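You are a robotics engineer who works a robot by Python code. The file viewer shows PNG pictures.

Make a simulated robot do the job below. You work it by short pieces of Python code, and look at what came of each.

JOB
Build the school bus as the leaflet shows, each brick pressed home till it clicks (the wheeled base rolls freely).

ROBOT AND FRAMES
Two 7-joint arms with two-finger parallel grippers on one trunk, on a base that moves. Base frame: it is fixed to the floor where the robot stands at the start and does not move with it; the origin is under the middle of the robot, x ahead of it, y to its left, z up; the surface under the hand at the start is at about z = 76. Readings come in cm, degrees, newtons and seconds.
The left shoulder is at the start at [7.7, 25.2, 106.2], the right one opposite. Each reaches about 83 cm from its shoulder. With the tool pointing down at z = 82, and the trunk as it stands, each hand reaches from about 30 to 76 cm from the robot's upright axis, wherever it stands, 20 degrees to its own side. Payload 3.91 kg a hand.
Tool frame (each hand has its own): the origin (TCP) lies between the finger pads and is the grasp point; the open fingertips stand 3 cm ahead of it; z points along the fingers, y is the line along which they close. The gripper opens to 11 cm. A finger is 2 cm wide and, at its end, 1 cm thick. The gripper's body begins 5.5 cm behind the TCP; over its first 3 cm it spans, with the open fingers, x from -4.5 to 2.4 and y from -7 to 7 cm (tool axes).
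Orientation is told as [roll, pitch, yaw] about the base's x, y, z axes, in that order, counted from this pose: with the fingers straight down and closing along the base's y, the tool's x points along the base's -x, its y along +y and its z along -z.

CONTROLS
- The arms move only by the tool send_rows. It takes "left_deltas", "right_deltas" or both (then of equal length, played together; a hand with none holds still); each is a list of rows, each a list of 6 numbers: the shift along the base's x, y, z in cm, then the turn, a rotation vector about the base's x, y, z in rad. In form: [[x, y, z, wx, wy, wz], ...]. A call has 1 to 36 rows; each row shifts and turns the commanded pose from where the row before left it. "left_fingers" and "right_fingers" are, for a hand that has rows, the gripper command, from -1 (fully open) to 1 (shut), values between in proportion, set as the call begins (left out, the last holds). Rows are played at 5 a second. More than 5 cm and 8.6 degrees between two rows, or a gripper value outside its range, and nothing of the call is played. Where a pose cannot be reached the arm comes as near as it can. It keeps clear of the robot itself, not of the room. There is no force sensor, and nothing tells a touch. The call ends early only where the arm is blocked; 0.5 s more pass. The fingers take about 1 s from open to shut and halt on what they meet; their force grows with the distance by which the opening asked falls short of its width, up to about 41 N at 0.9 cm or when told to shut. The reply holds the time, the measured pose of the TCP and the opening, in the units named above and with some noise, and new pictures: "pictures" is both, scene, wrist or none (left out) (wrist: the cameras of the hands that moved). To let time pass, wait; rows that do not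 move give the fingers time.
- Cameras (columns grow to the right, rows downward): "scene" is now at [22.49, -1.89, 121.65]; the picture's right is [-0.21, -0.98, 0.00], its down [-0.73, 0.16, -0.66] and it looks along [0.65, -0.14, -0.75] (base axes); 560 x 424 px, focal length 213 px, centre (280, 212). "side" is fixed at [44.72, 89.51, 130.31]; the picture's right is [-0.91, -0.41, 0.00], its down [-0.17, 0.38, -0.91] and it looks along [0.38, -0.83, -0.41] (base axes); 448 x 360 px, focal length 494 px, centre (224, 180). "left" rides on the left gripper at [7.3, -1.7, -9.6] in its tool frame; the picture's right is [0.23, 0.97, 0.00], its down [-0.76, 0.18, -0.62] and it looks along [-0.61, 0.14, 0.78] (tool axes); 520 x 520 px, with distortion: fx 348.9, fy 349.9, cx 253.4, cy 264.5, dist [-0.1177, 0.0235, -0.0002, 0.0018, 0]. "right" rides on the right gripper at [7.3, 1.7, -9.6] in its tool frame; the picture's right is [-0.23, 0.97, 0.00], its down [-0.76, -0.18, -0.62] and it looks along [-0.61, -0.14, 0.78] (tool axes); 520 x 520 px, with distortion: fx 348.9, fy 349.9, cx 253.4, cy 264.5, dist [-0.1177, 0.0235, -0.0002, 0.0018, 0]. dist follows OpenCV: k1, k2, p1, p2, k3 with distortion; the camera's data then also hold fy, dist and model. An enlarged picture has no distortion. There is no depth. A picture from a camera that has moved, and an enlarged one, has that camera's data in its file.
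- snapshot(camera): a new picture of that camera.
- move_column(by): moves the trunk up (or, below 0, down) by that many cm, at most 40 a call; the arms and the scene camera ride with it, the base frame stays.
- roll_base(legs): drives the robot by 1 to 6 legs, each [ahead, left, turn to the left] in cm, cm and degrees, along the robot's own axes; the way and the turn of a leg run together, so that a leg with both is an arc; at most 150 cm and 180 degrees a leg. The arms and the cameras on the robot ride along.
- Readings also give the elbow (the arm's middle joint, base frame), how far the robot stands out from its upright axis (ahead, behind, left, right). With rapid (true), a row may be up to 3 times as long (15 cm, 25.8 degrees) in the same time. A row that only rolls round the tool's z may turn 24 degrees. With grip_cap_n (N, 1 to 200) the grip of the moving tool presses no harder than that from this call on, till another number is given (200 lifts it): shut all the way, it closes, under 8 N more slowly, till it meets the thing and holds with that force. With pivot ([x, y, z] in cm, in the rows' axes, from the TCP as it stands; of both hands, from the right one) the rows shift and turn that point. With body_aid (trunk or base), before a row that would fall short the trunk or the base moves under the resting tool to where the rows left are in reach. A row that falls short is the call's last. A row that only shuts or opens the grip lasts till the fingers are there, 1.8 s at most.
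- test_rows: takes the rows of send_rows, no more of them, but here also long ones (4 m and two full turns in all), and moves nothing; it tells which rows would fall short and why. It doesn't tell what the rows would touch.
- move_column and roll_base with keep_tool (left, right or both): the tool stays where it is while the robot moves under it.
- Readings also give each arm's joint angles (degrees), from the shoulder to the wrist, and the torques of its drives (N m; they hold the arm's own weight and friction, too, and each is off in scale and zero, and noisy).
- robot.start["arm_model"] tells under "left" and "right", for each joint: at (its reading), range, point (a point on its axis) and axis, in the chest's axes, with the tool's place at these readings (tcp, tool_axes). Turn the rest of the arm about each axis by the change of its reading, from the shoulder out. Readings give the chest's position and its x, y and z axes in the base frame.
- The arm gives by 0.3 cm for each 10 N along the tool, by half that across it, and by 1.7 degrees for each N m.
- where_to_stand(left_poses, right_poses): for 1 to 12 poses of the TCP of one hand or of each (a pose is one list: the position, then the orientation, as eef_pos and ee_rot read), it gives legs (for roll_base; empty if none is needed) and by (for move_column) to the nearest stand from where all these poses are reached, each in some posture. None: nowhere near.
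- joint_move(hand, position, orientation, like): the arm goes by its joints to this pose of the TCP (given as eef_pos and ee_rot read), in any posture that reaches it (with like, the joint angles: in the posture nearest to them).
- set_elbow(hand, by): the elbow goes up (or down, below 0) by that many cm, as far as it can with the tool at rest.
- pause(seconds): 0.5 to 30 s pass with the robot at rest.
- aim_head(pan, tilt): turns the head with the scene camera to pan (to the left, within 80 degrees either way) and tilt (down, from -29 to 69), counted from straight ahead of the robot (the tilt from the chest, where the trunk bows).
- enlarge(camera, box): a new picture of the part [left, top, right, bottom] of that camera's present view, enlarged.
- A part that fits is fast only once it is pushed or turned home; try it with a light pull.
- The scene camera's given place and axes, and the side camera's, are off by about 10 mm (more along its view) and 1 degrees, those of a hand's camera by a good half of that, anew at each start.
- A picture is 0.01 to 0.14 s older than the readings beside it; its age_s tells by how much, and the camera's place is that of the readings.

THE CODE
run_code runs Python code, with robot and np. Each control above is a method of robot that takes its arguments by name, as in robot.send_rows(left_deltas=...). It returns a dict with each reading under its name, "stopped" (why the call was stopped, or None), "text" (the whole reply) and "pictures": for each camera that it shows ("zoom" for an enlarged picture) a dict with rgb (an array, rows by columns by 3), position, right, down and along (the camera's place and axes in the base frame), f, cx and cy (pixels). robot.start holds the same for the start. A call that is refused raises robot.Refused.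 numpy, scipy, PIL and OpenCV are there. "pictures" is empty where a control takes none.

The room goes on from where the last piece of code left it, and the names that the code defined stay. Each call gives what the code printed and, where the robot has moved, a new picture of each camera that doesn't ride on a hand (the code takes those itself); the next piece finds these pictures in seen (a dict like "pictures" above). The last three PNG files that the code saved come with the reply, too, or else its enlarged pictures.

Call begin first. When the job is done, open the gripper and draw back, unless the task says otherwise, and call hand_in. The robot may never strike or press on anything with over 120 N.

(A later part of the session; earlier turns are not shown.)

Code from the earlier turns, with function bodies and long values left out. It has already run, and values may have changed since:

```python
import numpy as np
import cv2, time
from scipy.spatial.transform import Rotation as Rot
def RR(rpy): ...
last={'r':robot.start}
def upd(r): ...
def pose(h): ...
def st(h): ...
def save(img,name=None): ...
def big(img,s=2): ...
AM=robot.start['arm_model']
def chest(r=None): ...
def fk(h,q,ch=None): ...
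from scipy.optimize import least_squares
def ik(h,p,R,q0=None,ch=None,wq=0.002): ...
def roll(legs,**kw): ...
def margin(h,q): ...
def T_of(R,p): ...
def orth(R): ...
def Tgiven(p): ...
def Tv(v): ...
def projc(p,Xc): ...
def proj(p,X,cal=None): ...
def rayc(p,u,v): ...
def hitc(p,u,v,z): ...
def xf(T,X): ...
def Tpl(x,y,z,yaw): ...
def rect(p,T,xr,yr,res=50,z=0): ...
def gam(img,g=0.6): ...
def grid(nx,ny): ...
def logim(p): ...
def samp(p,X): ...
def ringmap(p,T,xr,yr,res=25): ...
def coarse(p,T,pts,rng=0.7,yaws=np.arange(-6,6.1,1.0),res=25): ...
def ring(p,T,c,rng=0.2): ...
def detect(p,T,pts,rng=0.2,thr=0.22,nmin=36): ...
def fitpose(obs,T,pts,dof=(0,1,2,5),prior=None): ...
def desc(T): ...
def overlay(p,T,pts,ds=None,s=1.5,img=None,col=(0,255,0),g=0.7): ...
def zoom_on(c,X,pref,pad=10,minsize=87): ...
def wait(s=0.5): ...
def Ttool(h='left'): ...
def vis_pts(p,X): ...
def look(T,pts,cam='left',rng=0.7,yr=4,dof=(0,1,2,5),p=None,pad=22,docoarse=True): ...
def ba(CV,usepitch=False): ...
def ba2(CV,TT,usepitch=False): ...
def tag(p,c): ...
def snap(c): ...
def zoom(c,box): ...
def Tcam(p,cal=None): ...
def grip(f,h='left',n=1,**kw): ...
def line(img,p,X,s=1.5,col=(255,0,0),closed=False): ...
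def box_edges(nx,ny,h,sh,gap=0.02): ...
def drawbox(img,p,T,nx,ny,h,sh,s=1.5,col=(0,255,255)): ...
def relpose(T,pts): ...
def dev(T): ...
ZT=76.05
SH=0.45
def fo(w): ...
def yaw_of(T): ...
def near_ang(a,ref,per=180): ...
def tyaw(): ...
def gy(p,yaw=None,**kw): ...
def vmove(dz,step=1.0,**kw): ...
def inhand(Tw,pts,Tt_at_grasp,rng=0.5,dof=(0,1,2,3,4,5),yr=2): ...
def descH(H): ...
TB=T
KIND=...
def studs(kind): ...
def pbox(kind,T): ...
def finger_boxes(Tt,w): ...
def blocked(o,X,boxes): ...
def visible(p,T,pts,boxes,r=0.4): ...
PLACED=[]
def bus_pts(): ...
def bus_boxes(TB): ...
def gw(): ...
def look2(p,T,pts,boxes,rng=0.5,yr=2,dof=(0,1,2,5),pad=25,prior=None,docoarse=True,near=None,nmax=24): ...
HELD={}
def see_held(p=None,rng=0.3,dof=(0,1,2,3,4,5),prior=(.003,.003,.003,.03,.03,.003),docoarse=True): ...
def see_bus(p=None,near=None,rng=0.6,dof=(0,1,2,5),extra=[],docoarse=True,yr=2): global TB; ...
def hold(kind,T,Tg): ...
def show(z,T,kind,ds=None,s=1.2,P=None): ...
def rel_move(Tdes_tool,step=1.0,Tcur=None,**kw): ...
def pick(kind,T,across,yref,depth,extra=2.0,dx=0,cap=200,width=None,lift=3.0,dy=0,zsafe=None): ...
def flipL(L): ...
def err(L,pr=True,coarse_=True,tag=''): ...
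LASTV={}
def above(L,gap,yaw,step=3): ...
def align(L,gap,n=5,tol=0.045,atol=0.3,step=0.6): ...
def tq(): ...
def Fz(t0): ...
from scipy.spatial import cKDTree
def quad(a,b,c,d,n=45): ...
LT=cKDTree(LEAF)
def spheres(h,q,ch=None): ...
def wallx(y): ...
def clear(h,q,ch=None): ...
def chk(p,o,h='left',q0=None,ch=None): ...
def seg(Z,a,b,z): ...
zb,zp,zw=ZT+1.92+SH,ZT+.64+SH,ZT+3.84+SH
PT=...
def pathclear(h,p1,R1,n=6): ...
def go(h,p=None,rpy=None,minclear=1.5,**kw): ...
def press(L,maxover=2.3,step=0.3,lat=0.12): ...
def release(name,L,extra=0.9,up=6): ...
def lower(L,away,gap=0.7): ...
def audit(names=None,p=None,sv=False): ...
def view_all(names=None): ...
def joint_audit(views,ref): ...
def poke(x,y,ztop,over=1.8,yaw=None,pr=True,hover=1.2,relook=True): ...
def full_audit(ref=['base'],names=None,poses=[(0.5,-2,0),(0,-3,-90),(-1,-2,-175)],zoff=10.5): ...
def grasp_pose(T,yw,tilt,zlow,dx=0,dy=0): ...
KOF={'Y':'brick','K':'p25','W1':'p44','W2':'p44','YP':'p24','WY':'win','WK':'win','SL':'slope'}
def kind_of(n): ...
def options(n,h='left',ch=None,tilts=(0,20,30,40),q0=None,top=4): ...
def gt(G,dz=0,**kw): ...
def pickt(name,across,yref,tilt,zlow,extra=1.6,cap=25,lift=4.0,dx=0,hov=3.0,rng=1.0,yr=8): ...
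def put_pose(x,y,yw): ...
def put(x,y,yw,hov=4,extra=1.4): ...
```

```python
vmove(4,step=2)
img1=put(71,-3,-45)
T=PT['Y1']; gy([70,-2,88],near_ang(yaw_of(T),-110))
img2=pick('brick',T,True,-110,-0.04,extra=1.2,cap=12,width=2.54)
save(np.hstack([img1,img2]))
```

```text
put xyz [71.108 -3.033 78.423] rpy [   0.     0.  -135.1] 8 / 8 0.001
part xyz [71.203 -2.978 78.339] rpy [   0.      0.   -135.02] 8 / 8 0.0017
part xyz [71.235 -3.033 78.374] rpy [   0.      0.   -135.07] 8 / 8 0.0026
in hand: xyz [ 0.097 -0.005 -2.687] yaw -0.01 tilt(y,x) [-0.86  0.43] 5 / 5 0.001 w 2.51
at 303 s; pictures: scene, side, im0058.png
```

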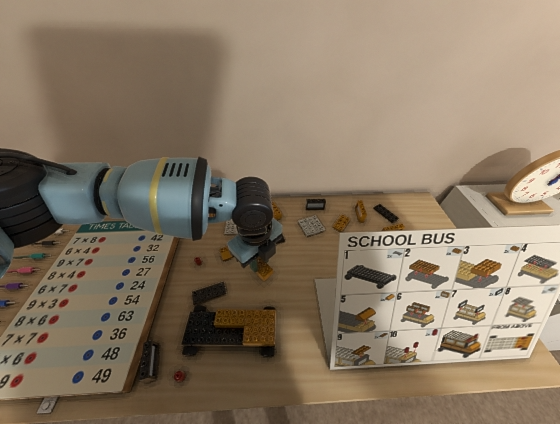

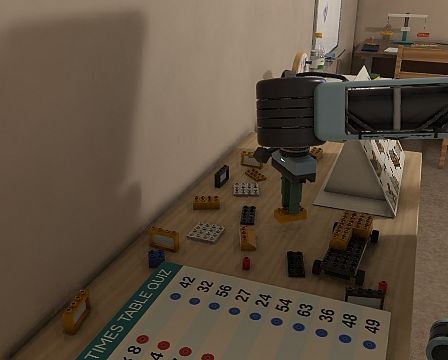

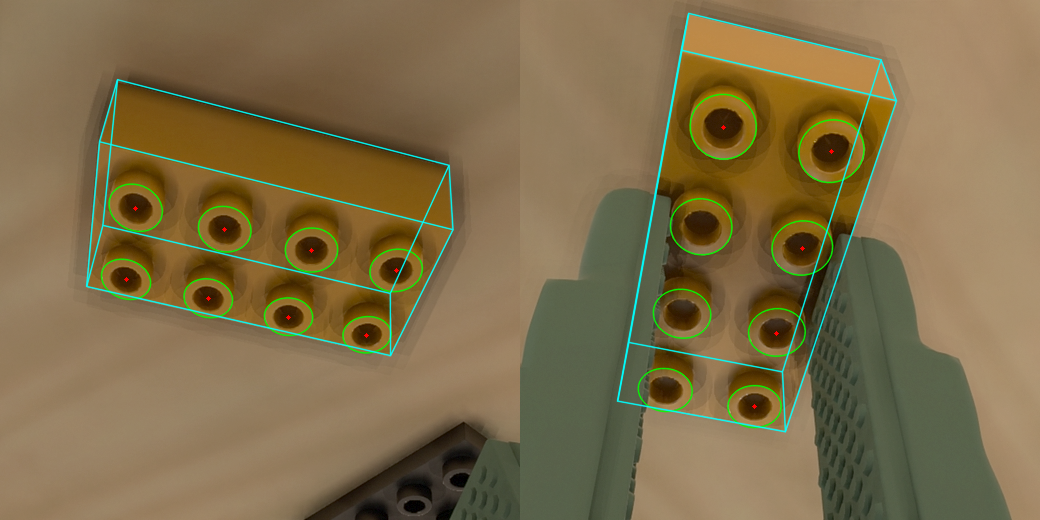

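```python
LB1=Tpl(0,1.6,1.92,0); La=Tpl(0.2,0.2,0,0)@LB1
vmove(6,step=2); above(La,3,-90); print(align(La,2.6,n=2,tol=.08))
print(lower(LB1,(0.2,0.2)))
def seat(L,to=0.28):
    d,w,ok=err(L,pr=False,coarse_=False); vmove(-(d[2]-to),step=0.15); wait(); return err(L,coarse_=False,tag='seated')
seat(LB1)
save(overlay(LASTV['zb'],TB,LASTV['Pb'],LASTV['db'],s=1))
```

```text
d [0.016 0.142 3.051] rot [-1.4   0.9   0.28] | n 5 20 / 20 rms 0.001 0.004 | bus [57.28  2.42 79.57] 89.96 | Hz 2.695
 d [0.002 0.022 2.629] rot [-0.65  0.1   0.26] | n 5 20 / 20 rms 0.002 0.005 | bus [57.29  2.45 79.65] 89.89 | Hz 2.707
False
 d [0.002 0.024 2.63 ] rot [-0.65  0.09  0.25] | n 5 20 / 20 rms 0.002 0.004 | bus [57.29  2.45 79.65] 89.89 | Hz 2.705
 d [-0.098 -0.019  0.664] rot [0.43 0.17 0.19] | n 5 18 / 19 rms 0.001 0.006 | bus [57.35  2.37 79.76] 89.95 | Hz 2.695
 d [0.099 0.183 0.669] rot [0.42 0.18 0.2 ] | n 5 16 / 17 rms 0.001 0.006 | bus [57.36  2.37 79.76] 89.94 | Hz 2.696
 d [0.106 0.073 0.672] rot [0.51 0.17 0.22] | n 5 16 / 17 rms 0.001 0.006 | bus [57.3   2.43 79.72] 89.92 | Hz 2.694
 d [-0.006  0.08   0.669] rot [0.11 0.09 0.19] | n 5 17 / 17 rms 0.001 0.006 | bus [57.3   2.33 79.58] 89.93 | Hz 2.696
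 d [-0.003 -0.026  0.669] rot [0.09 0.08 0.22] | n 5 18 / 19 rms 0.001 0.006 | bus [57.19  2.43 79.8 ] 89.9 | Hz 2.695
True
seated d [-0.02  -0.048  0.361] rot [-0.12 -0.02  0.13] | n 5 18 / 18 rms 0.001 0.006 | bus [57.39  2.43 79.64] 89.88 | Hz 2.693
at 313 s; pictures: scene, side, im0059.png
```

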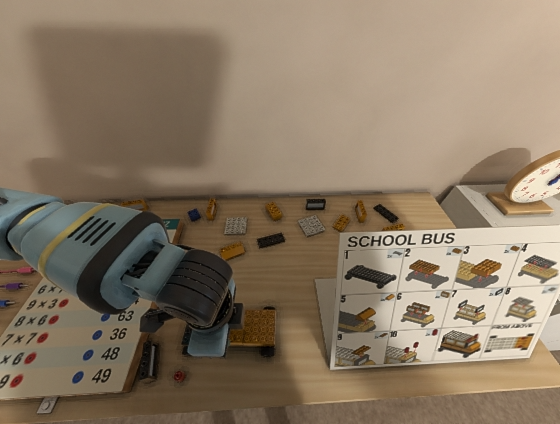

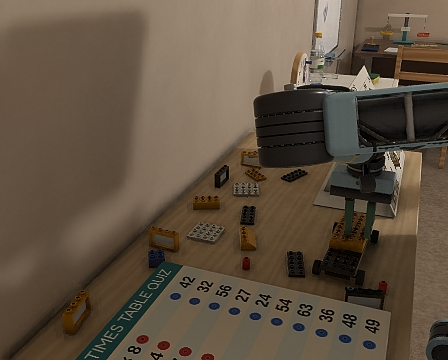

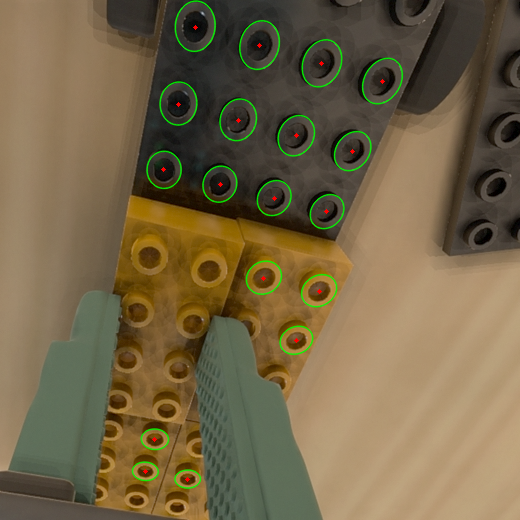

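```python
def part_check(kind,L,dz=0.35,tag=''):
    p=snap('left'); Tg=TB@Tpl(0,0,dz,0)@L
    see_bus(p,extra=[pbox(kind,Tg)],near=Tg[:3,3]); Tg=TB@Tpl(0,0,dz,0)@L
    T,z,ds,rms,P=look2(p,Tg,studs(kind),bus_boxes(TB),rng=0.4,dof=(0,1,2,3,4,5) if kind!='red' else (0,1),prior=(.003,.003,.003,.03,.03,.003),pad=45)
    E=np.linalg.inv(TB)@T; d=E[:3,3]-L[:3,3]; w=np.degrees(Rot.from_matrix(E[:3,:3]@L[:3,:3].T).as_rotvec())
    print(tag,'check d',d.round(3),'rot',w.round(2),len(ds),'/',len(P),round(rms,4)); return d,w,show(z,T,kind,ds,s=1)
def letgo(extra=0.5,up=3):
    grip(fo(gw()+extra)); HELD.clear(); vmove(1.0,step=.5); vmove(up-1,step=1.5); grip(fo(7.5)); wait()
for i,(n,k,L) in enumerate(PLACED): PLACED[i]=(n,k,Tpl(0,0,0.03,0)@L)
LB1=Tpl(0,1.6,1.95,0)
letgo(); d,w,img=part_check('brick',LB1)
if np.abs(d[:2]).max()<0.1 and d[2]<0.42:
    PLACED.append(('B1','brick',LB1)); 
    def poke(x,y,ztop,over=1.8,yaw=None,pr=True,hover=1.2,relook=True):
        yaw=tyaw() if yaw is None else yaw
        if gw()>0.3: grip(1,grip_cap_n=200)
        gy(xf(TB,[x,y,ztop+3+hover]),yaw,step=1.5); wait()
        if relook:
            T,z,ds,rms,P=see_bus(near=xf(TB,[x,y,ztop]),rng=0.6)
            if rms>0.05 or len(ds)<3: raise Exception('bus not seen')
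        Tt=T_of(RR([0,0,yaw]),xf(TB,[x,y,ztop+3+0.15])); rel_move(Tt,0.5); wait(); t0=tq(); z0=pose('left')[0][2]
        vmove(-0.15-over,step=0.25); wait(); F=Fz(t0); z1=pose('left')[0][2]
        vmove(0.15+over,step=0.4); vmove(hover-0.15,step=1.0)
        if pr: print('poke',x,y,'F',F.round(0),'sunk %.2f'%(z0-0.15-z1),'bus',TB[:3,3].round(2))
    poke(0,1.6,2.3,over=2.2,relook=False); poke(-1.6,1.7,1.95); poke(1.6,1.7,1.95); vmove(4,step=2)
    full_audit()
save(img)
```

```text
check d [-0.014 -0.046  0.391] rot [ 0.92 -0.4   0.05] 8 / 8 0.0008
poke 0 1.6 F [-3. -0. 37.] sunk 0.44 bus [57.4   2.34 79.77]
poke -1.6 1.7 F [-2.  2. 35.] sunk 0.16 bus [57.3   2.46 79.72]
poke 1.6 1.7 F [-5.  1. 39.] sunk 0.10 bus [57.34  2.35 79.67]
rms 0.0042
A0 d [ 0.    -0.004 -0.011] rot [ 0.25 -0.11 -0.03] corner z [-0.025 -0.011 -0.012  0.002]
A1 d [-0.008 -0.002 -0.017] rot [ 0.57 -0.02 -0.02] corner z [-0.034 -0.002 -0.032 -0.001]
B0 d [ 0.    -0.001 -0.01 ] rot [-0.23 -0.08  0.01] corner z [-0.009 -0.021  0.    -0.012]
B1 d [-0.003 -0.    -0.009] rot [-0.29  0.1  -0.02] corner z [ 0.005 -0.012 -0.007 -0.023]
at 351 s; pictures: scene, side, im0060.png
```

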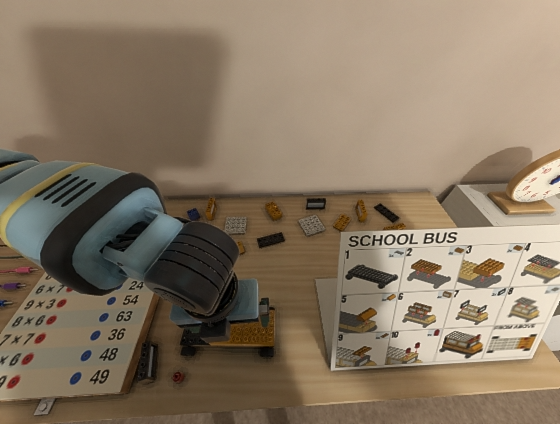

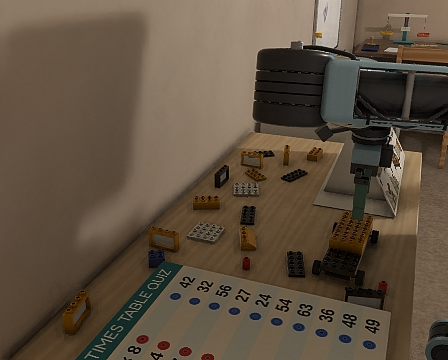

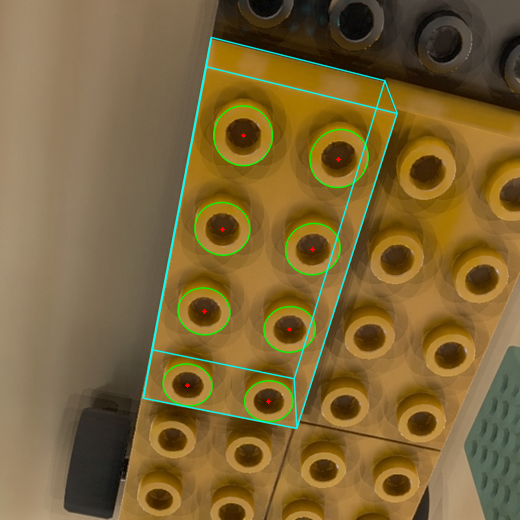

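```python
for i,(n,k,L) in enumerate(PLACED): L=L.copy(); L[2,3]=1.94; PLACED[i]=(n,k,L)
TRK={107:(6.0,107.3,32.2),115:(4.4,115.1,26.2),120:(2.8,120.0,20.5),125:(-0.6,125.4,9.7)}
def chest_at(x,y,hd,tr):
    cx,cz,pt=TRK[tr]; Rz=Rot.from_euler('z',hd,degrees=True).as_matrix()
    return np.array([x,y,0])+Rz@[cx,0,cz], Rz@Rot.from_euler('y',pt,degrees=True).as_matrix()
TOR=np.array([[16,y,z] for y in np.linspace(-18,18,9) for z in np.linspace(-40,12,14)]+[[11,s*y,z] for s in(1,-1) for y in(24,32) for z in(-9,0,9)])
def edge_x(y): return 44.3-0.06*y
def torso_clear(ch):
    X=TOR@ch[1].T+ch[0]; dl=LT.query(X)[0].min()
    dt=np.hypot(np.maximum(edge_x(X[:,1])-X[:,0],0),np.maximum(np.abs(X[:,2]-72)-4,0)).min()
    return dl,dt
def ikc(h,G,q0,ch,want=6):
    rg=np.array(AM[h]['range']); lo,hi=rg[:,0]+4,rg[:,1]-4; q0=np.clip(q0,lo+.1,hi-.1)
    def f(q):
        pp,Rr,_,_=fk(h,q,ch); c=clear(h,q,ch)
        return np.r_[(pp-G[:3,3])*3,np.degrees(Rot.from_matrix(Rr@G[:3,:3].T).as_rotvec()),0.003*(q-q0),0.1*max(0,want-c[0]),0.1*max(0,want-c[1])]
    s=least_squares(f,q0,bounds=(lo,hi),max_nfev=25); e=f(s.x); return s.x,np.linalg.norm(e[:3])/3+np.linalg.norm(e[3:6])*.2
print('now',torso_clear(chest()))
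t0=time.time()
for stand in [(25,-25,-35,115),(28,-25,-25,115),(30,-25,-20,120),(28,-30,-35,120),(32,-22,-15,120),(25,-30,-45,115)]:
    ch=chest_at(*stand); print(stand,'torso',np.round(torso_clear(ch),1),'shoulder',(ch[0]+ch[1]@[2,25.2,0]).round(0))
    for n,yw,t in [('Y6',-91,0),('Y6',-91,-20),('K3',-111,0),('K4',-57,-20),('WY4',-74,-15),('WY3',-90,-15),('WY3',0,-20),('WK1',2,-20)]:
        G=grasp_pose(PT[n],yw,t,ZT+.3); q,e=ikc('left',G,np.array([115,10,-110,70,85,-70,yw+65-stand[2]]),ch)
        print('   ',n,yw,t,'err %.2f'%e,q.round(0),np.round(clear('left',q,ch),1),fk('left',q,ch)[2][3].round(0))
print(time.time()-t0)
```

```text
now (np.float64(19.657104105207743), np.float64(13.806382146480514))
(25, -25, -35, 115) torso [12.6  6.8] shoulder [ 45.  -8. 114.]
    Y6 -91 0 err 0.01 [ 110.   21. -110.   76.   90.  -68.    0.] [ 0.5 17.7  8.1  4. ] [ 76. -19. 110.]
    Y6 -91 -20 err 0.01 [ 108.   34. -108.   90.   81.  -48.    4.] [ 0.7 17.3  7.7  4. ] [ 77. -11. 109.]
    K3 -111 0 err 0.00 [ 115.   46. -116.  102.   83.  -64.  -19.] [ 3.  15.9  8.1  4. ] [ 78.  -4. 112.]
    K4 -57 -20 err 0.00 [ 112.   33. -115.   71.   89.  -44.   20.] [5.5 5.3 7.7 0. ] [ 78. -12. 111.]
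    WY4 -74 -15 err 0.00 [ 110.   38. -110.   87.   82.  -52.   14.] [ 6.2 12.1  7.9  4. ] [ 78.  -9. 110.]
    WY3 -90 -15 err 0.00 [ 108.   45. -105.   74.   98.  -54.  -29.] [8.5 2.8 7.9 0. ] [ 77.  -5. 110.]
    WY3 0 -20 err 0.00 [ 116.   38. -120.   85.   69.  -59.   93.] [7.6 8.4 7.7 4. ] [ 78.  -9. 113.]
    WK1 2 -20 err 0.00 [ 118.   59. -122.   94.   65.  -55.   85.] [11.4  4.7  7.7  4. ] [ 76.   4. 113.]
(28, -25, -25, 115) torso [12.8  6.1] shoulder [ 44.  -5. 114.]
    Y6 -91 0 err 0.01 [ 109.    5. -108.   67.   90.  -70.   -3.] [ 0.5 17.7  8.1  4. ] [ 74. -19. 109.]
    Y6 -91 -20 err 0.01 [ 106.   19. -106.   84.   82.  -51.    2.] [ 0.7 17.4  7.7  4. ] [ 77. -11. 108.]
    K3 -111 0 err 0.00 [ 113.   32. -114.   97.   84.  -65.  -19.] [ 3.  15.9  8.1  4. ] [ 78.  -4. 112.]
    K4 -57 -20 err 0.00 [ 111.   17. -114.   63.   91.  -46.   17.] [5.7 5.3 7.7 0. ] [ 77. -12. 110.]
    WY4 -74 -15 err 0.00 [ 109.   23. -108.   81.   83.  -54.   12.] [ 6.2 12.1  7.9  4. ] [ 77.  -8. 109.]
    WY3 -90 -15 err 0.00 [ 106.   31. -102.   69.   95.  -57.  -29.] [9.1 2.8 7.9 0. ] [ 77.  -4. 108.]
    WY3 0 -20 err 0.00 [ 113.   24. -116.   80.   70.  -61.   91.] [7.6 8.4 7.7 4. ] [ 77.  -8. 111.]
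    WK1 2 -20 err 0.00 [ 116.   45. -120.   91.   66.  -56.   86.] [11.4  4.7  7.7  4. ] [ 76.   4. 113.]
(30, -25, -20, 120) torso [12.4  5.2] shoulder [ 43.  -3. 119.]
    Y6 -91 0 err 0.01 [  99.   -8. -115.   51.   96.  -64.  -11.] [ 0.5 17.7  8.1  4. ] [ 70. -20. 111.]
    Y6 -91 -20 err 0.01 [  96.    9. -107.   71.   83.  -47.   -5.] [ 0.7 17.4  7.7  4. ] [ 74. -12. 110.]
    K3 -111 0 err 0.00 [ 102.   21. -116.   86.   83.  -61.  -22.] [ 3.  15.9  8.1  4. ] [ 76.  -5. 113.]
    K4 -57 -20 err 0.01 [ 103.    1. -129.   46.  111.  -37.    5.] [4.5 5.3 7.7 1. ] [ 73. -16. 113.]
    WY4 -74 -15 err 0.00 [  98.   12. -110.   69.   84.  -50.    6.] [ 6.  12.1  7.9  2. ] [ 75. -10. 111.]
    WY3 -90 -15 err 0.00 [  94.   18. -101.   54.   96.  -55.  -36.] [8.  2.8 7.9 1. ] [ 75.  -6. 110.]
    WY3 0 -20 err 0.00 [ 101.   13. -116.   67.   69.  -58.   87.] [7.1 8.4 7.7 2. ] [ 75.  -9. 112.]
    WK1 2 -20 err 0.00 [ 104.   33. -120.   80.   66.  -52.   85.] [11.4  4.7  7.7  4. ] [ 76.   2. 115.]
(28, -30, -35, 120) torso [8.9 4. ] shoulder [ 46. -12. 119.]
    Y6 -91 0 err 0.01 [ 102.   25. -115.   83.   85.  -61.    5.] [ 0.5 17.2  8.1  4. ] [ 78. -20. 114.]
    Y6 -91 -20 err 0.01 [  99.   37. -113.   95.   74.  -41.    9.] [ 0.7 15.6  7.7  4. ] [ 79. -13. 113.]
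    K3 -111 0 err 0.00 [ 105.   50. -120.  105.   76.  -58.  -16.] [ 3.  15.3  8.1  4. ] [ 79.  -6. 115.]
    K4 -57 -20 err 0.00 [ 100.   38. -114.   76.   79.  -40.   24.] [7.6 5.3 7.7 0. ] [ 79. -13. 113.]
    WY4 -74 -15 err 0.00 [ 102.   42. -116.   92.   76.  -44.   19.] [ 6.2 12.1  7.9  4. ] [ 79. -11. 114.]
    WY3 -90 -15 err 0.00 [  97.   50. -108.   78.   95.  -47.  -29.] [9.7 2.8 7.9 0. ] [ 78.  -6. 113.]
    WY3 0 -20 err 0.00 [ 105.   43. -122.   89.   61.  -55.   99.] [7.6 8.4 7.7 4. ] [ 79. -10. 115.]
    WK1 2 -20 err 0.00 [ 108.   62. -127.   95.   59.  -48.   89.] [11.4  4.7  7.7  4. ] [ 77.   1. 117.]
(32, -22, -15, 120) torso [12.4  4.4] shoulder [ 43.   1. 119.]
    Y6 -91 0 err 0.57 [ 87. -19. -93.  36.  73. -74. -18.] [-5.5 17.8  8.1  1. ] [ 66. -19. 107.]
    Y6 -91 -20 err 0.01 [  94.   -4. -106.   61.   85.  -49.  -10.] [ 0.7 17.4  7.7  4. ] [ 72. -12. 109.]
    K3 -111 0 err 0.00 [ 101.   10. -114.   79.   85.  -63.  -24.] [ 3.  15.9  8.1  4. ] [ 75.  -4. 112.]
    K4 -57 -20 err 0.03 [ 100.  -16. -143.   27.  136.  -40.   -8.] [1.1 5.3 7.7 1. ] [ 70. -17. 111.]
    WY4 -74 -15 err 0.00 [ 101.   -2. -119.   58.   97.  -46.    3.] [ 5.5 12.1  7.9  2. ] [ 73. -11. 113.]
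    WY3 -90 -15 err 0.00 [  95.    5. -104.   44.  100.  -56.  -39.] [7.  2.8 7.9 1. ] [ 74.  -7. 109.]
    WY3 0 -20 err 0.00 [ 100.    0. -117.   57.   73.  -57.   84.] [6.1 8.4 7.7 2. ] [ 74. -10. 112.]
    WK1 2 -20 err 0.00 [ 103.   23. -118.   76.   67.  -54.   85.] [11.4  4.7  7.7  4. ] [ 76.   3. 114.]
(25, -30, -45, 115) torso [9.2 5.6] shoulder [ 47. -17. 114.]
    Y6 -91 0 err 0.01 [ 115.   44. -116.   98.   85.  -64.   10.] [ 0.5 14.9  8.1  4. ] [ 80. -20. 112.]
    Y6 -91 -20 err 0.01 [ 111.   57. -114.  109.   73.  -45.   11.] [ 0.7 14.4  7.7  4. ] [ 80. -12. 111.]
    K3 -111 0 err 0.00 [ 116.   71. -119.  116.   76.  -64.  -18.] [ 3.  15.8  8.1  4. ] [ 78.  -4. 113.]
    K4 -57 -20 err 0.00 [ 120.   56. -126.   90.   81.  -39.   28.] [5.8 5.3 7.7 0. ] [ 80. -13. 114.]
    WY4 -74 -15 err 0.00 [ 118.   61. -122.  105.   77.  -46.   20.] [ 5.9 12.1  7.9  0. ] [ 80. -10. 113.]
    WY3 -90 -15 err 0.00 [ 115.   69. -117.   90.   97.  -48.  -29.] [6.6 2.8 7.9 0. ] [ 79.  -5. 112.]
    WY3 0 -20 err 0.00 [ 118.   63. -123.  102.   61.  -60.   97.] [6.2 8.4 7.7 0. ] [ 80.  -9. 113.]
    WK1 2 -20 err 0.00 [ 113.   85. -116.  104.   59.  -56.   80.] [9.8 4.7 7.7 0. ] [ 74.   3. 113.]
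9.763747453689575
at 351 s; pictures: none, as the robot has not moved
```

```python
gy([66,2,92],-90); go('left',[68,-2,94],[0,-30,-90]); wait()
PA=snap('left'); save(big(PA['rgb'][::-1,::-1],1.6))
go('left',[80,-6,94],[0,-25,-100]); wait()
PB=snap('left'); save(big(PB['rgb'][::-1,::-1],1.6))
ZS=zoom('side',[300,60,420,230]); save(big(ZS['rgb'],2))
```

```text
at 357 s; pictures: scene, side, im0061.png, im0062.png, im0063.png
```

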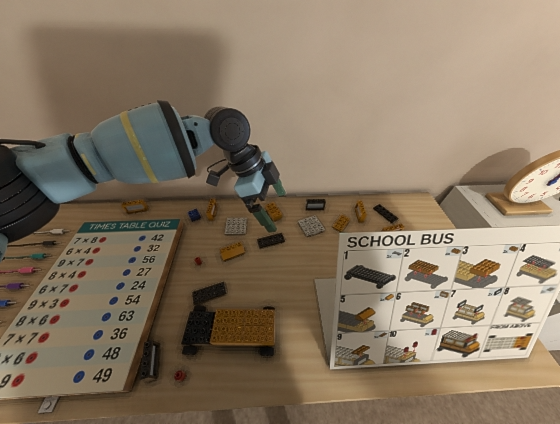

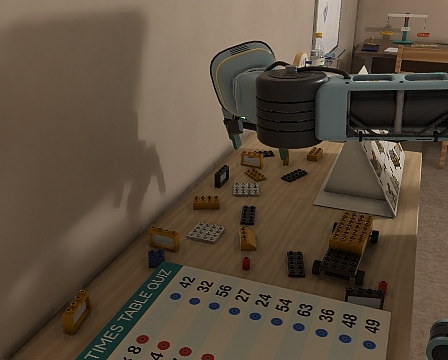

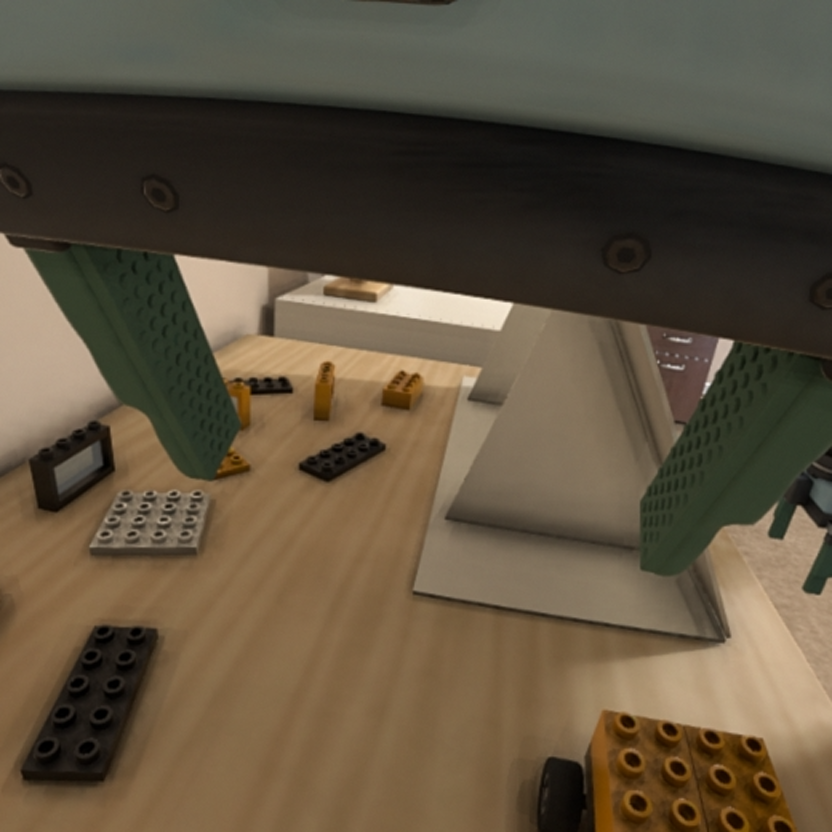

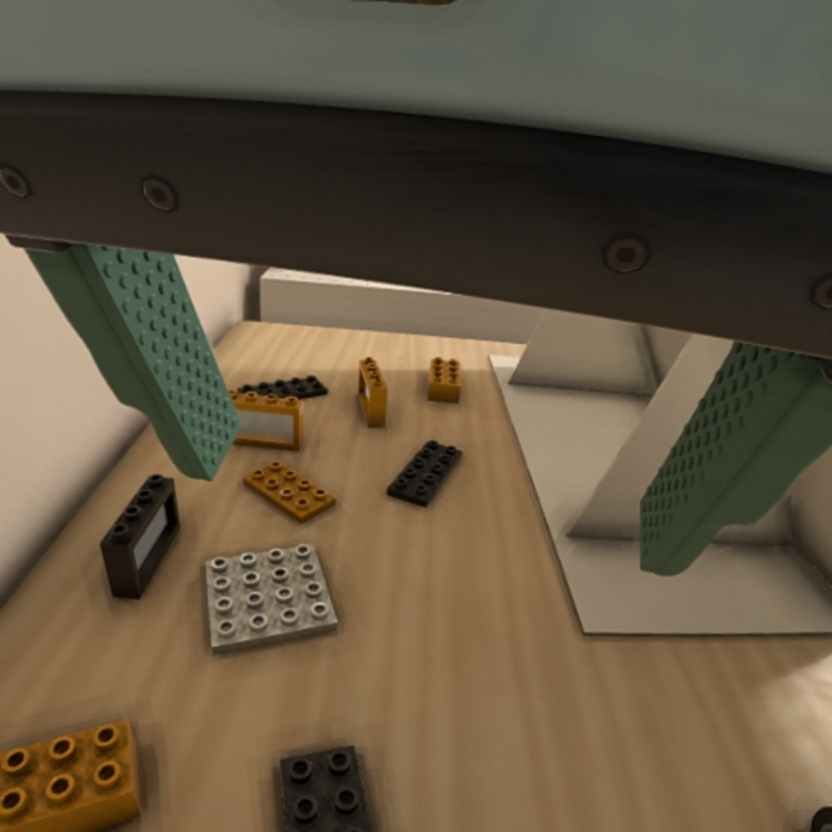

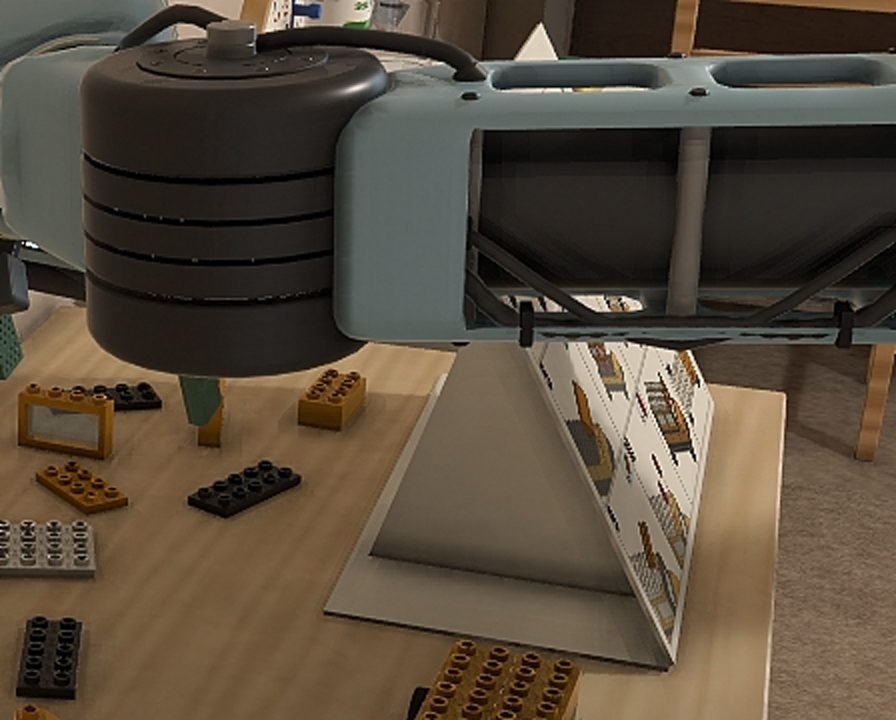

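```python
def uvf(u,v): return 519-u/1.6,519-v/1.6
g1=hitc(PB,*uvf(566,535),76.3); g2=hitc(PB,*uvf(511,383),76.3); print(g1,g2,hitc(PB,*uvf(583,633),76.3),hitc(PB,*uvf(489,356),76.3), hitc(PA,*uvf(727,640),76.1))
LEAF=np.vstack([quad([50.2,-18.3,76],[52.6,-60.5,76],[68.2,-59.5,103.3],[65.8,-17.2,103.3])]+[quad([g[0]-19,g[1]-1,76],[g[0]+.5,g[1],76],[g[0]-6,g[1],98],[g[0]-6.1,g[1],98],20) for g in(g1,g2)])
LT=cKDTree(LEAF)
for n,pp in [('Y6',PB),('K3',PB),('WY4',PB),('K4',PB),('YP',PB),('W2',PB),('WK1',PB),('WY3',PB),('K2',PA),('Y3',PB)]:
    kind=kind_of(n)
    try:
        T,z,ds,rms,P=look2(PB,PT[n],studs(kind),[],rng=1.5,yr=10,pad=30,dof=(0,1,5)); print(n,desc(T),len(ds),len(P),round(rms,4))
        if rms<0.02 and len(ds)>=len(P)-1 and len(ds)>=3: PT[n]=T
    except Exception as e: print(n,e)
for stand in [(28,-25,-25,115),(26,-25,-30,115)]:
    ch=chest_at(*stand); print(stand,'torso',np.round(torso_clear(ch),1))
    for n,yw,t in [('Y6',-91,0),('Y6',-91,-15),('K3',-111,0),('K4',-57,-20),('WY4',-74,-15),('YP',-37,0),('W2',-68,0)]:
        G=grasp_pose(PT[n],yw,t,ZT+.3); q,e=ikc('left',G,np.array([115,10,-110,70,85,-70,yw+65-stand[2]]),ch)
        print('   ',n,yw,t,'err %.2f'%e,q.round(0),np.round(clear('left',q,ch),1),fk('left',q,ch)[2][3].round(0))
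save(np.zeros((8,8,3)))
```

```text
[ 69.07601681 -25.78557083  76.3       ] [ 70.15942842 -51.12436947  76.3       ] [ 69.74035807 -17.16560055  76.3       ] [ 72.01430098 -58.62988199  76.3       ] [ 50.47296078 -18.36376527  76.1       ]
Y6 xyz [ 77.722 -48.523  78.42 ] rpy [  0.    0.  -90.7] 8 8 0.0039
K3 xyz [ 79.02  -32.036  77.14 ] rpy [   0.      0.   -110.46] 10 10 0.003
WY4 xyz [ 84.541 -41.85   80.34 ] rpy [  0.     0.   -74.04] 4 4 0.0022
K4 xyz [ 93.211 -43.378  77.14 ] rpy [ 0.    0.   33.61] 9 10 0.0032
YP xyz [ 88.776 -27.713  77.14 ] rpy [  0.     0.   -36.42] 8 8 0.0034
W2 xyz [ 87.539 -17.871  77.14 ] rpy [  0.     0.   -67.18] 16 16 0.0037
WK1 xyz [ 95.336 -19.753  80.34 ] rpy [  0.    0.  -87.8] 4 4 0.0021
WY3 xyz [ 92.534 -34.312  80.34 ] rpy [ 0.    0.   -0.16] 3 3 0.0039
K2 xyz [81.809 -5.207 77.14 ] rpy [  0.     0.   -71.45] 4 4 0.0029
Y3 xyz [92.97  -5.712 78.42 ] rpy [ 0.    0.   27.86] 6 6 0.0042
(28, -25, -25, 115) torso [12.9  6.1]
    Y6 -91 0 err 0.00 [ 114.    0. -119.   65.  101.  -63.   -4.] [ 2.9 18.2  8.1  2. ] [ 73. -21. 112.]
    Y6 -91 -15 err 0.00 [ 111.   12. -112.   79.   89.  -51.    2.] [ 4.4 18.   7.9  2. ] [ 76. -15. 110.]
    K3 -111 0 err 0.00 [ 113.   31. -114.   97.   84.  -65.  -18.] [ 6.2 16.5  8.1  4. ] [ 78.  -4. 111.]
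    K4 -57 -20 err 0.00 [ 111.   18. -113.   63.   91.  -46.   16.] [5.7 5.  7.7 0. ] [ 77. -12. 110.]
    WY4 -74 -15 err 0.00 [ 109.   24. -108.   81.   83.  -54.   12.] [ 7.2 11.8  7.9  0. ] [ 77.  -8. 109.]
    YP -37 0 err 0.00 [ 112.   35. -111.   81.   90.  -66.   35.] [11.1  6.8  8.1  2. ] [ 77.  -2. 111.]
    W2 -68 0 err 0.00 [ 114.   50. -115.   94.   87.  -64.    2.] [13.3  7.1  8.1  2. ] [ 75.   7. 112.]
(26, -25, -30, 115) torso [13.1  6.9]
    Y6 -91 0 err 0.00 [ 113.    9. -116.   68.   97.  -65.   -3.] [ 3.  18.2  8.1  4. ] [ 74. -21. 111.]
    Y6 -91 -15 err 0.00 [ 112.   20. -112.   81.   89.  -51.    2.] [ 4.5 18.   7.9  2. ] [ 76. -15. 110.]
    K3 -111 0 err 0.00 [ 114.   38. -115.   99.   84.  -64.  -18.] [ 6.2 16.5  8.1  4. ] [ 77.  -4. 112.]
    K4 -57 -20 err 0.00 [ 111.   25. -113.   65.   90.  -46.   16.] [5.4 5.  7.7 0. ] [ 77. -12. 110.]
    WY4 -74 -15 err 0.00 [ 109.   31. -109.   83.   83.  -53.   12.] [ 6.9 11.8  7.9  0. ] [ 77.  -9. 110.]
    YP -37 0 err 0.00 [ 112.   42. -112.   82.   90.  -65.   34.] [10.8  6.8  8.1  0. ] [ 77.  -2. 111.]
    W2 -68 0 err 0.00 [ 115.   57. -116.   95.   87.  -63.    1.] [13.   7.1  8.1  2. ] [ 75.   6. 112.]
at 357 s; pictures: im0064.png
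```

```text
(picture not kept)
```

```python
go('left',[82,-4,90],[0,15,-150],fingers=fo(7.5))
img1=pickt('Y3',True,-150,30,0.4); st('left'); print(clear('left',last['r']['left_joint angles']))
vmove(2)
img2=put(71,-3,-140)
save(np.hstack([img1,img2]))
```

```text
part xyz [92.912 -5.848 78.545] rpy [ 0.    0.   27.84] 8 / 8 0.0009
part xyz [92.926 -5.707 78.391] rpy [ 0.    0.   27.83] 8 / 8 0.001
held xyz [93.102 -5.734 82.263] rpy [-2.35 -0.31 27.68] 8 / 8 0.0031 w 3.06
left [91.75, -6.47, 83.49] [-0.5, 30.2, -152.4] w 3.06 q [111.7, -6.8, -114.1, 48.8, 69.9, -68.5, -86.1] t 367.1
(np.float64(11.305335805579332), np.float64(6.408508208950042), np.float64(10.526650445763707), 2)
Traceback (most recent call last):
  File "code61", line 5, in <module>
    img2=put(71,-3,-140)
  File "code54", line 25, in put
    gt(G,hov); wait(); see_held(); G,Tw=put_pose(x,y,yw)
    ~~^^^^^^^
  File "code54", line 2, in gt
    def gt(G,dz=0,**kw): return go('left',G[:3,3]+[0,0,dz],G[:3,:3],**kw)
                                ~~^^^^^^^^^^^^^^^^^^^^^^^^^^^^^^^^^^^^^^^
  File "code44", line 13, in go
    if min(w[:2])<minclear or w[2]>0.5: raise Exception('path not clear %s to %s'%(np.round(w,1),np.round(p1,1)))
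                                        ^^^^^^^^^^^^^^^^^^^^^^^^^^^^^^^^^^^^^^^^^^^^^^^^^^^^^^^^^^^^^^^^^^^^^^^^^
Exception: path not clear [ 0.8 11.   0. ] to [69.9 -4.  83.7]
at 368 s; pictures: scene, side, 893_zoom.png, 897_zoom.png, 904_zoom.png
```

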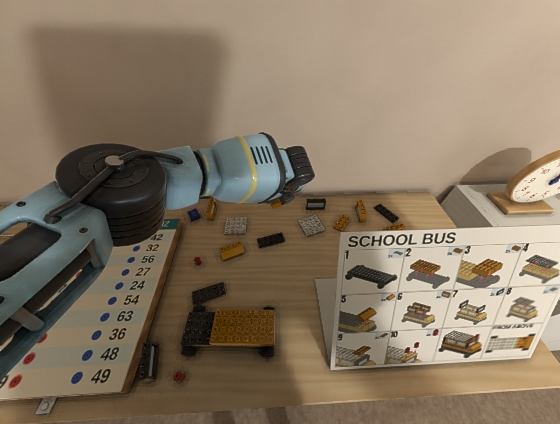

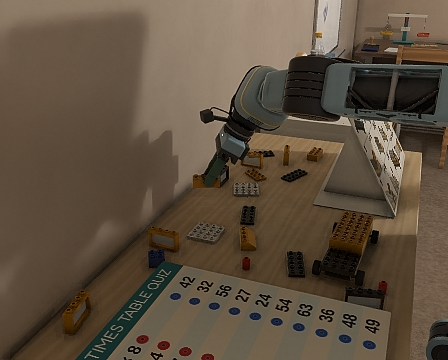

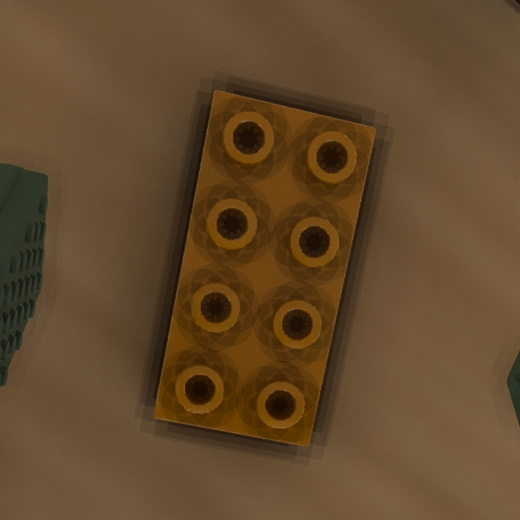

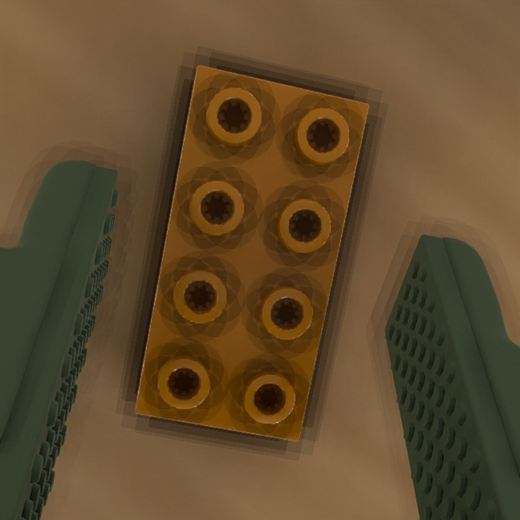

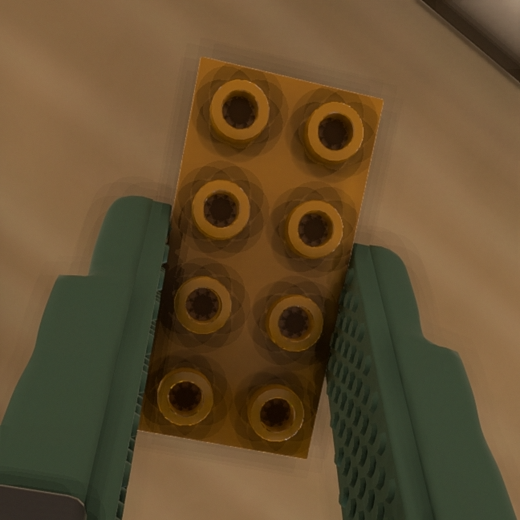

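```python
Tp=Ttool()@HELD['H']; HELD['H']=np.linalg.inv(Ttool())@Tpl(*Tp[:3,3],yaw_of(Tp))
_see_held=see_held
def see_held(p=None,**kw):
    if 'name' in HELD and 'dof' not in kw: kw['dof']=(0,1,2,5)
    return _see_held(p,**kw)
img2=put(72,-2,-190)
T=PT['Y3']; gy([72,-2,88],-100); gy([72,-2,88],near_ang(yaw_of(T),-60))
img3=pick('brick',T,True,-60,1.25)
save(np.hstack([img2,img3]))
```

```text
put xyz [72.014 -1.877 78.468] rpy [  0.     0.   -10.03] 8 / 8 0.0014
Traceback (most recent call last):
  File "code62", line 8, in <module>
    T=PT['Y3']; gy([72,-2,88],-100); gy([72,-2,88],near_ang(yaw_of(T),-60))
                ~~^^^^^^^^^^^^^^^^^
  File "code31", line 9, in gy
    p0=pose('left')[0]; go('left',(p0+np.array(p))/2,[0,0,(y0+yaw)/2],**kw)
                        ~~^^^^^^^^^^^^^^^^^^^^^^^^^^^^^^^^^^^^^^^^^^^^^^^^^
  File "code44", line 13, in go
    if min(w[:2])<minclear or w[2]>0.5: raise Exception('path not clear %s to %s'%(np.round(w,1),np.round(p1,1)))
                                        ^^^^^^^^^^^^^^^^^^^^^^^^^^^^^^^^^^^^^^^^^^^^^^^^^^^^^^^^^^^^^^^^^^^^^^^^^
Exception: path not clear [ 6.6 24.4 12.3] to [71.3 -1.8 86.8]
at 377 s; pictures: scene, side, 910_zoom.png, 921_zoom.png
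```

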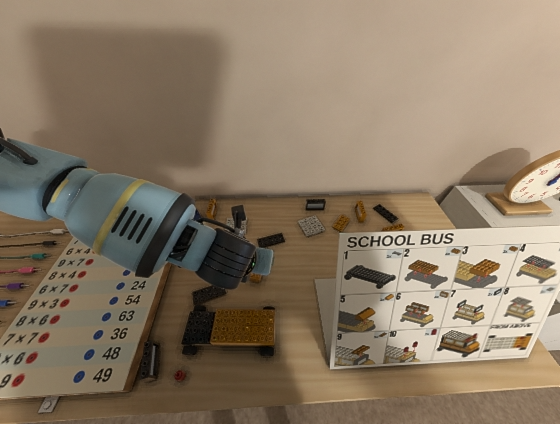

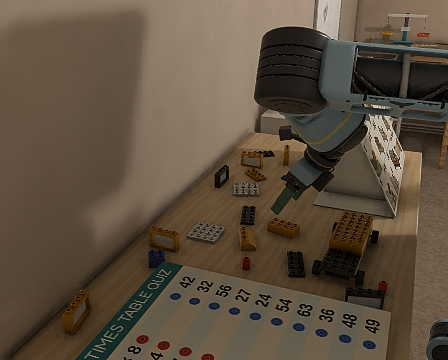

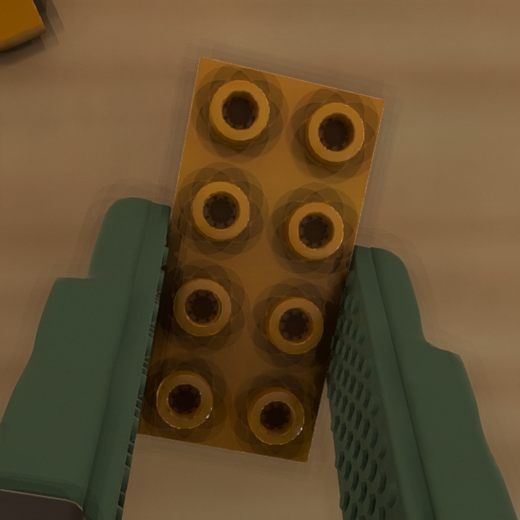

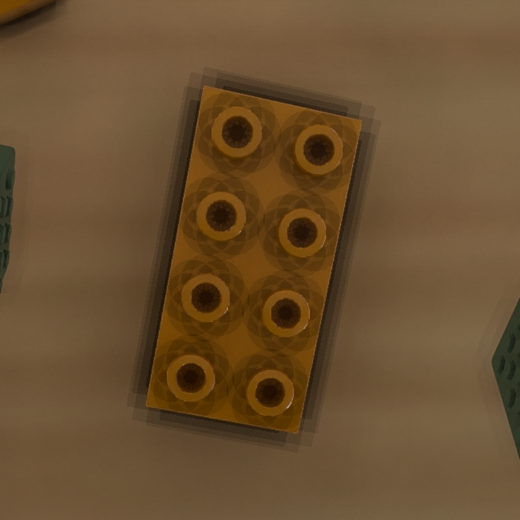

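```python
def blank(): save(np.zeros((4,4,3)))
blank()
def tyaw():
    r=last['r']; return near_ang(r['left_ee_rot'][2],r['left_joint angles'][6]-80+r['robot x, y, heading'][2],360)
T=PT['Y3']; gy([72,-2,88],-100); gy([72,-2,88],near_ang(yaw_of(T),-60))
img3=pick('brick',T,True,-60,1.25)
def press(L,maxover=2.4,step=0.3,lat=0.13,final=1.8):
    d,w,ok=err(L,pr=False,coarse_=False); t0=tq(); cmd=d[2]; Hz0=HELD['H'][2,3]
    s=cmd-0.15; vmove(-s,step=.25); cmd-=s; res=False
    while True:
        wait(); d,w,ok=err(L,pr=False,coarse_=False); slip=Hz0-HELD['H'][2,3]
        print('  cmd %.2f'%cmd,'d',d.round(3),'rot',w.round(2),'F',Fz(t0).round(0),'slip %.2f'%slip,'bus',TB[:3,3].round(2),ok)
        if not ok or np.abs(d[:2]).max()>lat or slip>0.15 or np.abs(w[:2]).max()>2.5: break
        if d[2]<0.08 and d[2]-cmd>final-.15: res=True;break
        if d[2]-cmd>maxover: break
        s=step if d[2]>0.08 else min(0.6,final-(d[2]-cmd)); vmove(-s,step=.3); cmd-=s
    up=d[2]-cmd-slip; vmove(max(up-0.05,0),step=.4); wait(); d,w,ok=err(L,coarse_=False,tag='unloaded')
    return res
LA2=Tpl(6.4,-1.6,1.94,0); La=Tpl(0.2,0,0,0)@LA2
vmove(4,step=2); above(La,3,-90); align(La,2.6,n=2,tol=.08)
print(lower(LA2,(0.2,0))); ok=press(LA2); print(ok)
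if ok: release('A2',LA2)
save(np.hstack([img3,overlay(LASTV['zb'],TB,LASTV['Pb'],LASTV['db'],s=1)]))
```

```text
part xyz [72.096 -1.884 78.381] rpy [ 0.   0.  -9.9] 8 / 8 0.0015
part xyz [72.117 -1.819 78.518] rpy [ 0.    0.   -9.87] 8 / 8 0.0018
in hand: xyz [-0.078 -0.006 -1.272] yaw 0.03 tilt(y,x) [-0.05  0.21] 8 / 8 0.0016 w 3.02
 d [-0.07  -0.003  2.686] rot [0.07 0.54 0.27] | n 8 6 / 6 rms 0.002 0.002 | bus [57.39  2.52 79.65] 89.88 | Hz 1.293
 d [0.012 0.011 2.605] rot [-0.49 -0.14  0.25] | n 8 7 / 7 rms 0.002 0.003 | bus [57.33  2.51 79.63] 89.92 | Hz 1.286
 d [0.011 0.009 2.603] rot [-0.47 -0.14  0.23] | n 8 7 / 7 rms 0.002 0.002 | bus [57.33  2.51 79.63] 89.94 | Hz 1.286
 d [ 0.119 -0.021  0.674] rot [ 0.3  -0.12  0.2 ] | n 8 6 / 6 rms 0.002 0.003 | bus [57.32  2.54 79.61] 89.87 | Hz 1.283
 d [ 0.32  -0.021  0.676] rot [ 0.29 -0.11  0.22] | n 8 7 / 7 rms 0.002 0.002 | bus [57.32  2.54 79.61] 89.86 | Hz 1.285
 d [ 0.014 -0.029  0.677] rot [ 0.2  -0.08  0.21] | n 8 6 / 6 rms 0.002 0.003 | bus [57.33  2.48 79.62] 89.87 | Hz 1.286
True
  cmd 0.15 d [-0.022 -0.011  0.328] rot [-0.1   0.05  0.11] F [-2.  2.  5.] slip -0.00 bus [57.21  2.54 79.77] True
  cmd -0.15 d [-0.016 -0.004  0.29 ] rot [-0.06  0.14  0.07] F [-2.  2.  9.] slip 0.00 bus [57.22  2.42 79.72] True
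  cmd -0.45 d [-0.014 -0.005  0.26 ] rot [-0.25  0.17  0.08] F [-2.  1. 15.] slip 0.00 bus [57.21  2.37 79.72] True
  cmd -0.75 d [-0.015 -0.007  0.012] rot [-0.28  0.08  0.09] F [-2.  1. 16.] slip -0.00 bus [57.28  2.29 79.62] True
  cmd -1.35 d [ 0.003 -0.002 -0.015] rot [-0.29  0.45  0.04] F [-3.  2. 27.] slip 0.00 bus [57.3   2.27 79.63] True
  cmd -1.81 d [ 0.001 -0.001 -0.018] rot [-0.33  0.48  0.04] F [-5.  3. 37.] slip 0.00 bus [57.36  2.21 79.72] True
unloaded d [-0.001 -0.014 -0.021] rot [ 0.05  0.52 -0.11] | n 8 5 / 5 rms 0.002 0.002 | bus [57.29  2.37 79.7 ] 89.97 | Hz 1.286
True
at 409 s; pictures: scene, side, im0066.png
```

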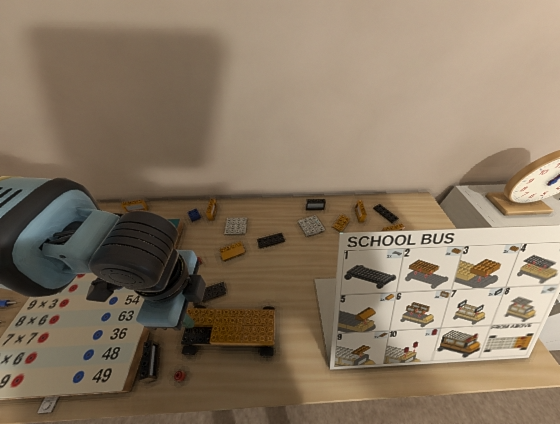

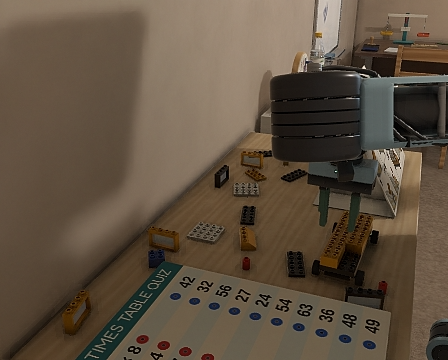

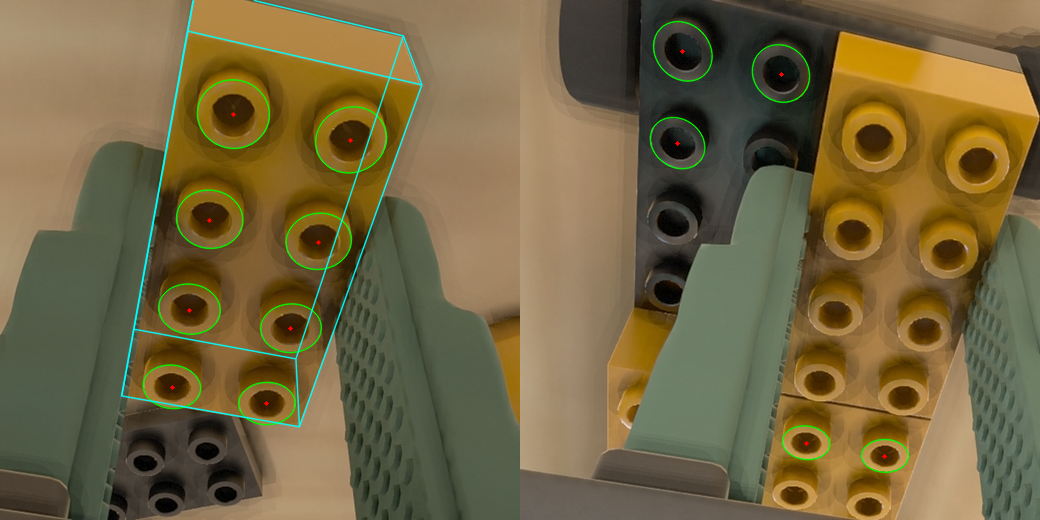

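```python
blank()
gy([76,2,92],-90,fingers=fo(7.5))
def goto_stand(x,y,hd,order='move'):
    x0,y0,h0=last['r']['robot x, y, heading']
    if order=='turn':
        if abs(hd-h0)>1: roll([[0,0,hd-h0]],keep_tool='left')
        x0,y0,h0=last['r']['robot x, y, heading']
    a=np.radians(h0); d=np.array([x-x0,y-y0]); roll([[d@[np.cos(a),np.sin(a)],d@[-np.sin(a),np.cos(a)],0]],keep_tool='left')
    x0,y0,h0=last['r']['robot x, y, heading']
    if order=='move' and abs(hd-h0)>1: roll([[0,0,hd-h0]],keep_tool='left')
    st('left'); print('torso',np.round(torso_clear(chest()),1),'arm',np.round(clear('left',last['r']['left_joint angles']),1),last['r']['left_elbow'])
goto_stand(26,-25,-28)
```

```text
robot [26.2, -24.82, 0.1] chest [30.46, -24.99, 115.43]
robot [26.22, -25.17, -28.3] chest [29.86, -27.18, 115.03]
left [76.33, 1.92, 91.83] [0.0, 0.0, -89.9] w 7.54 q [120.6, 101.3, -100.2, 127.3, 85.8, -85.7, -35.5] t 419.0
torso [13.6  7.2] arm [15.9 17.2 20.5  4. ] [56.07, 24.9, 113.24]
at 419 s; pictures: scene, side
```

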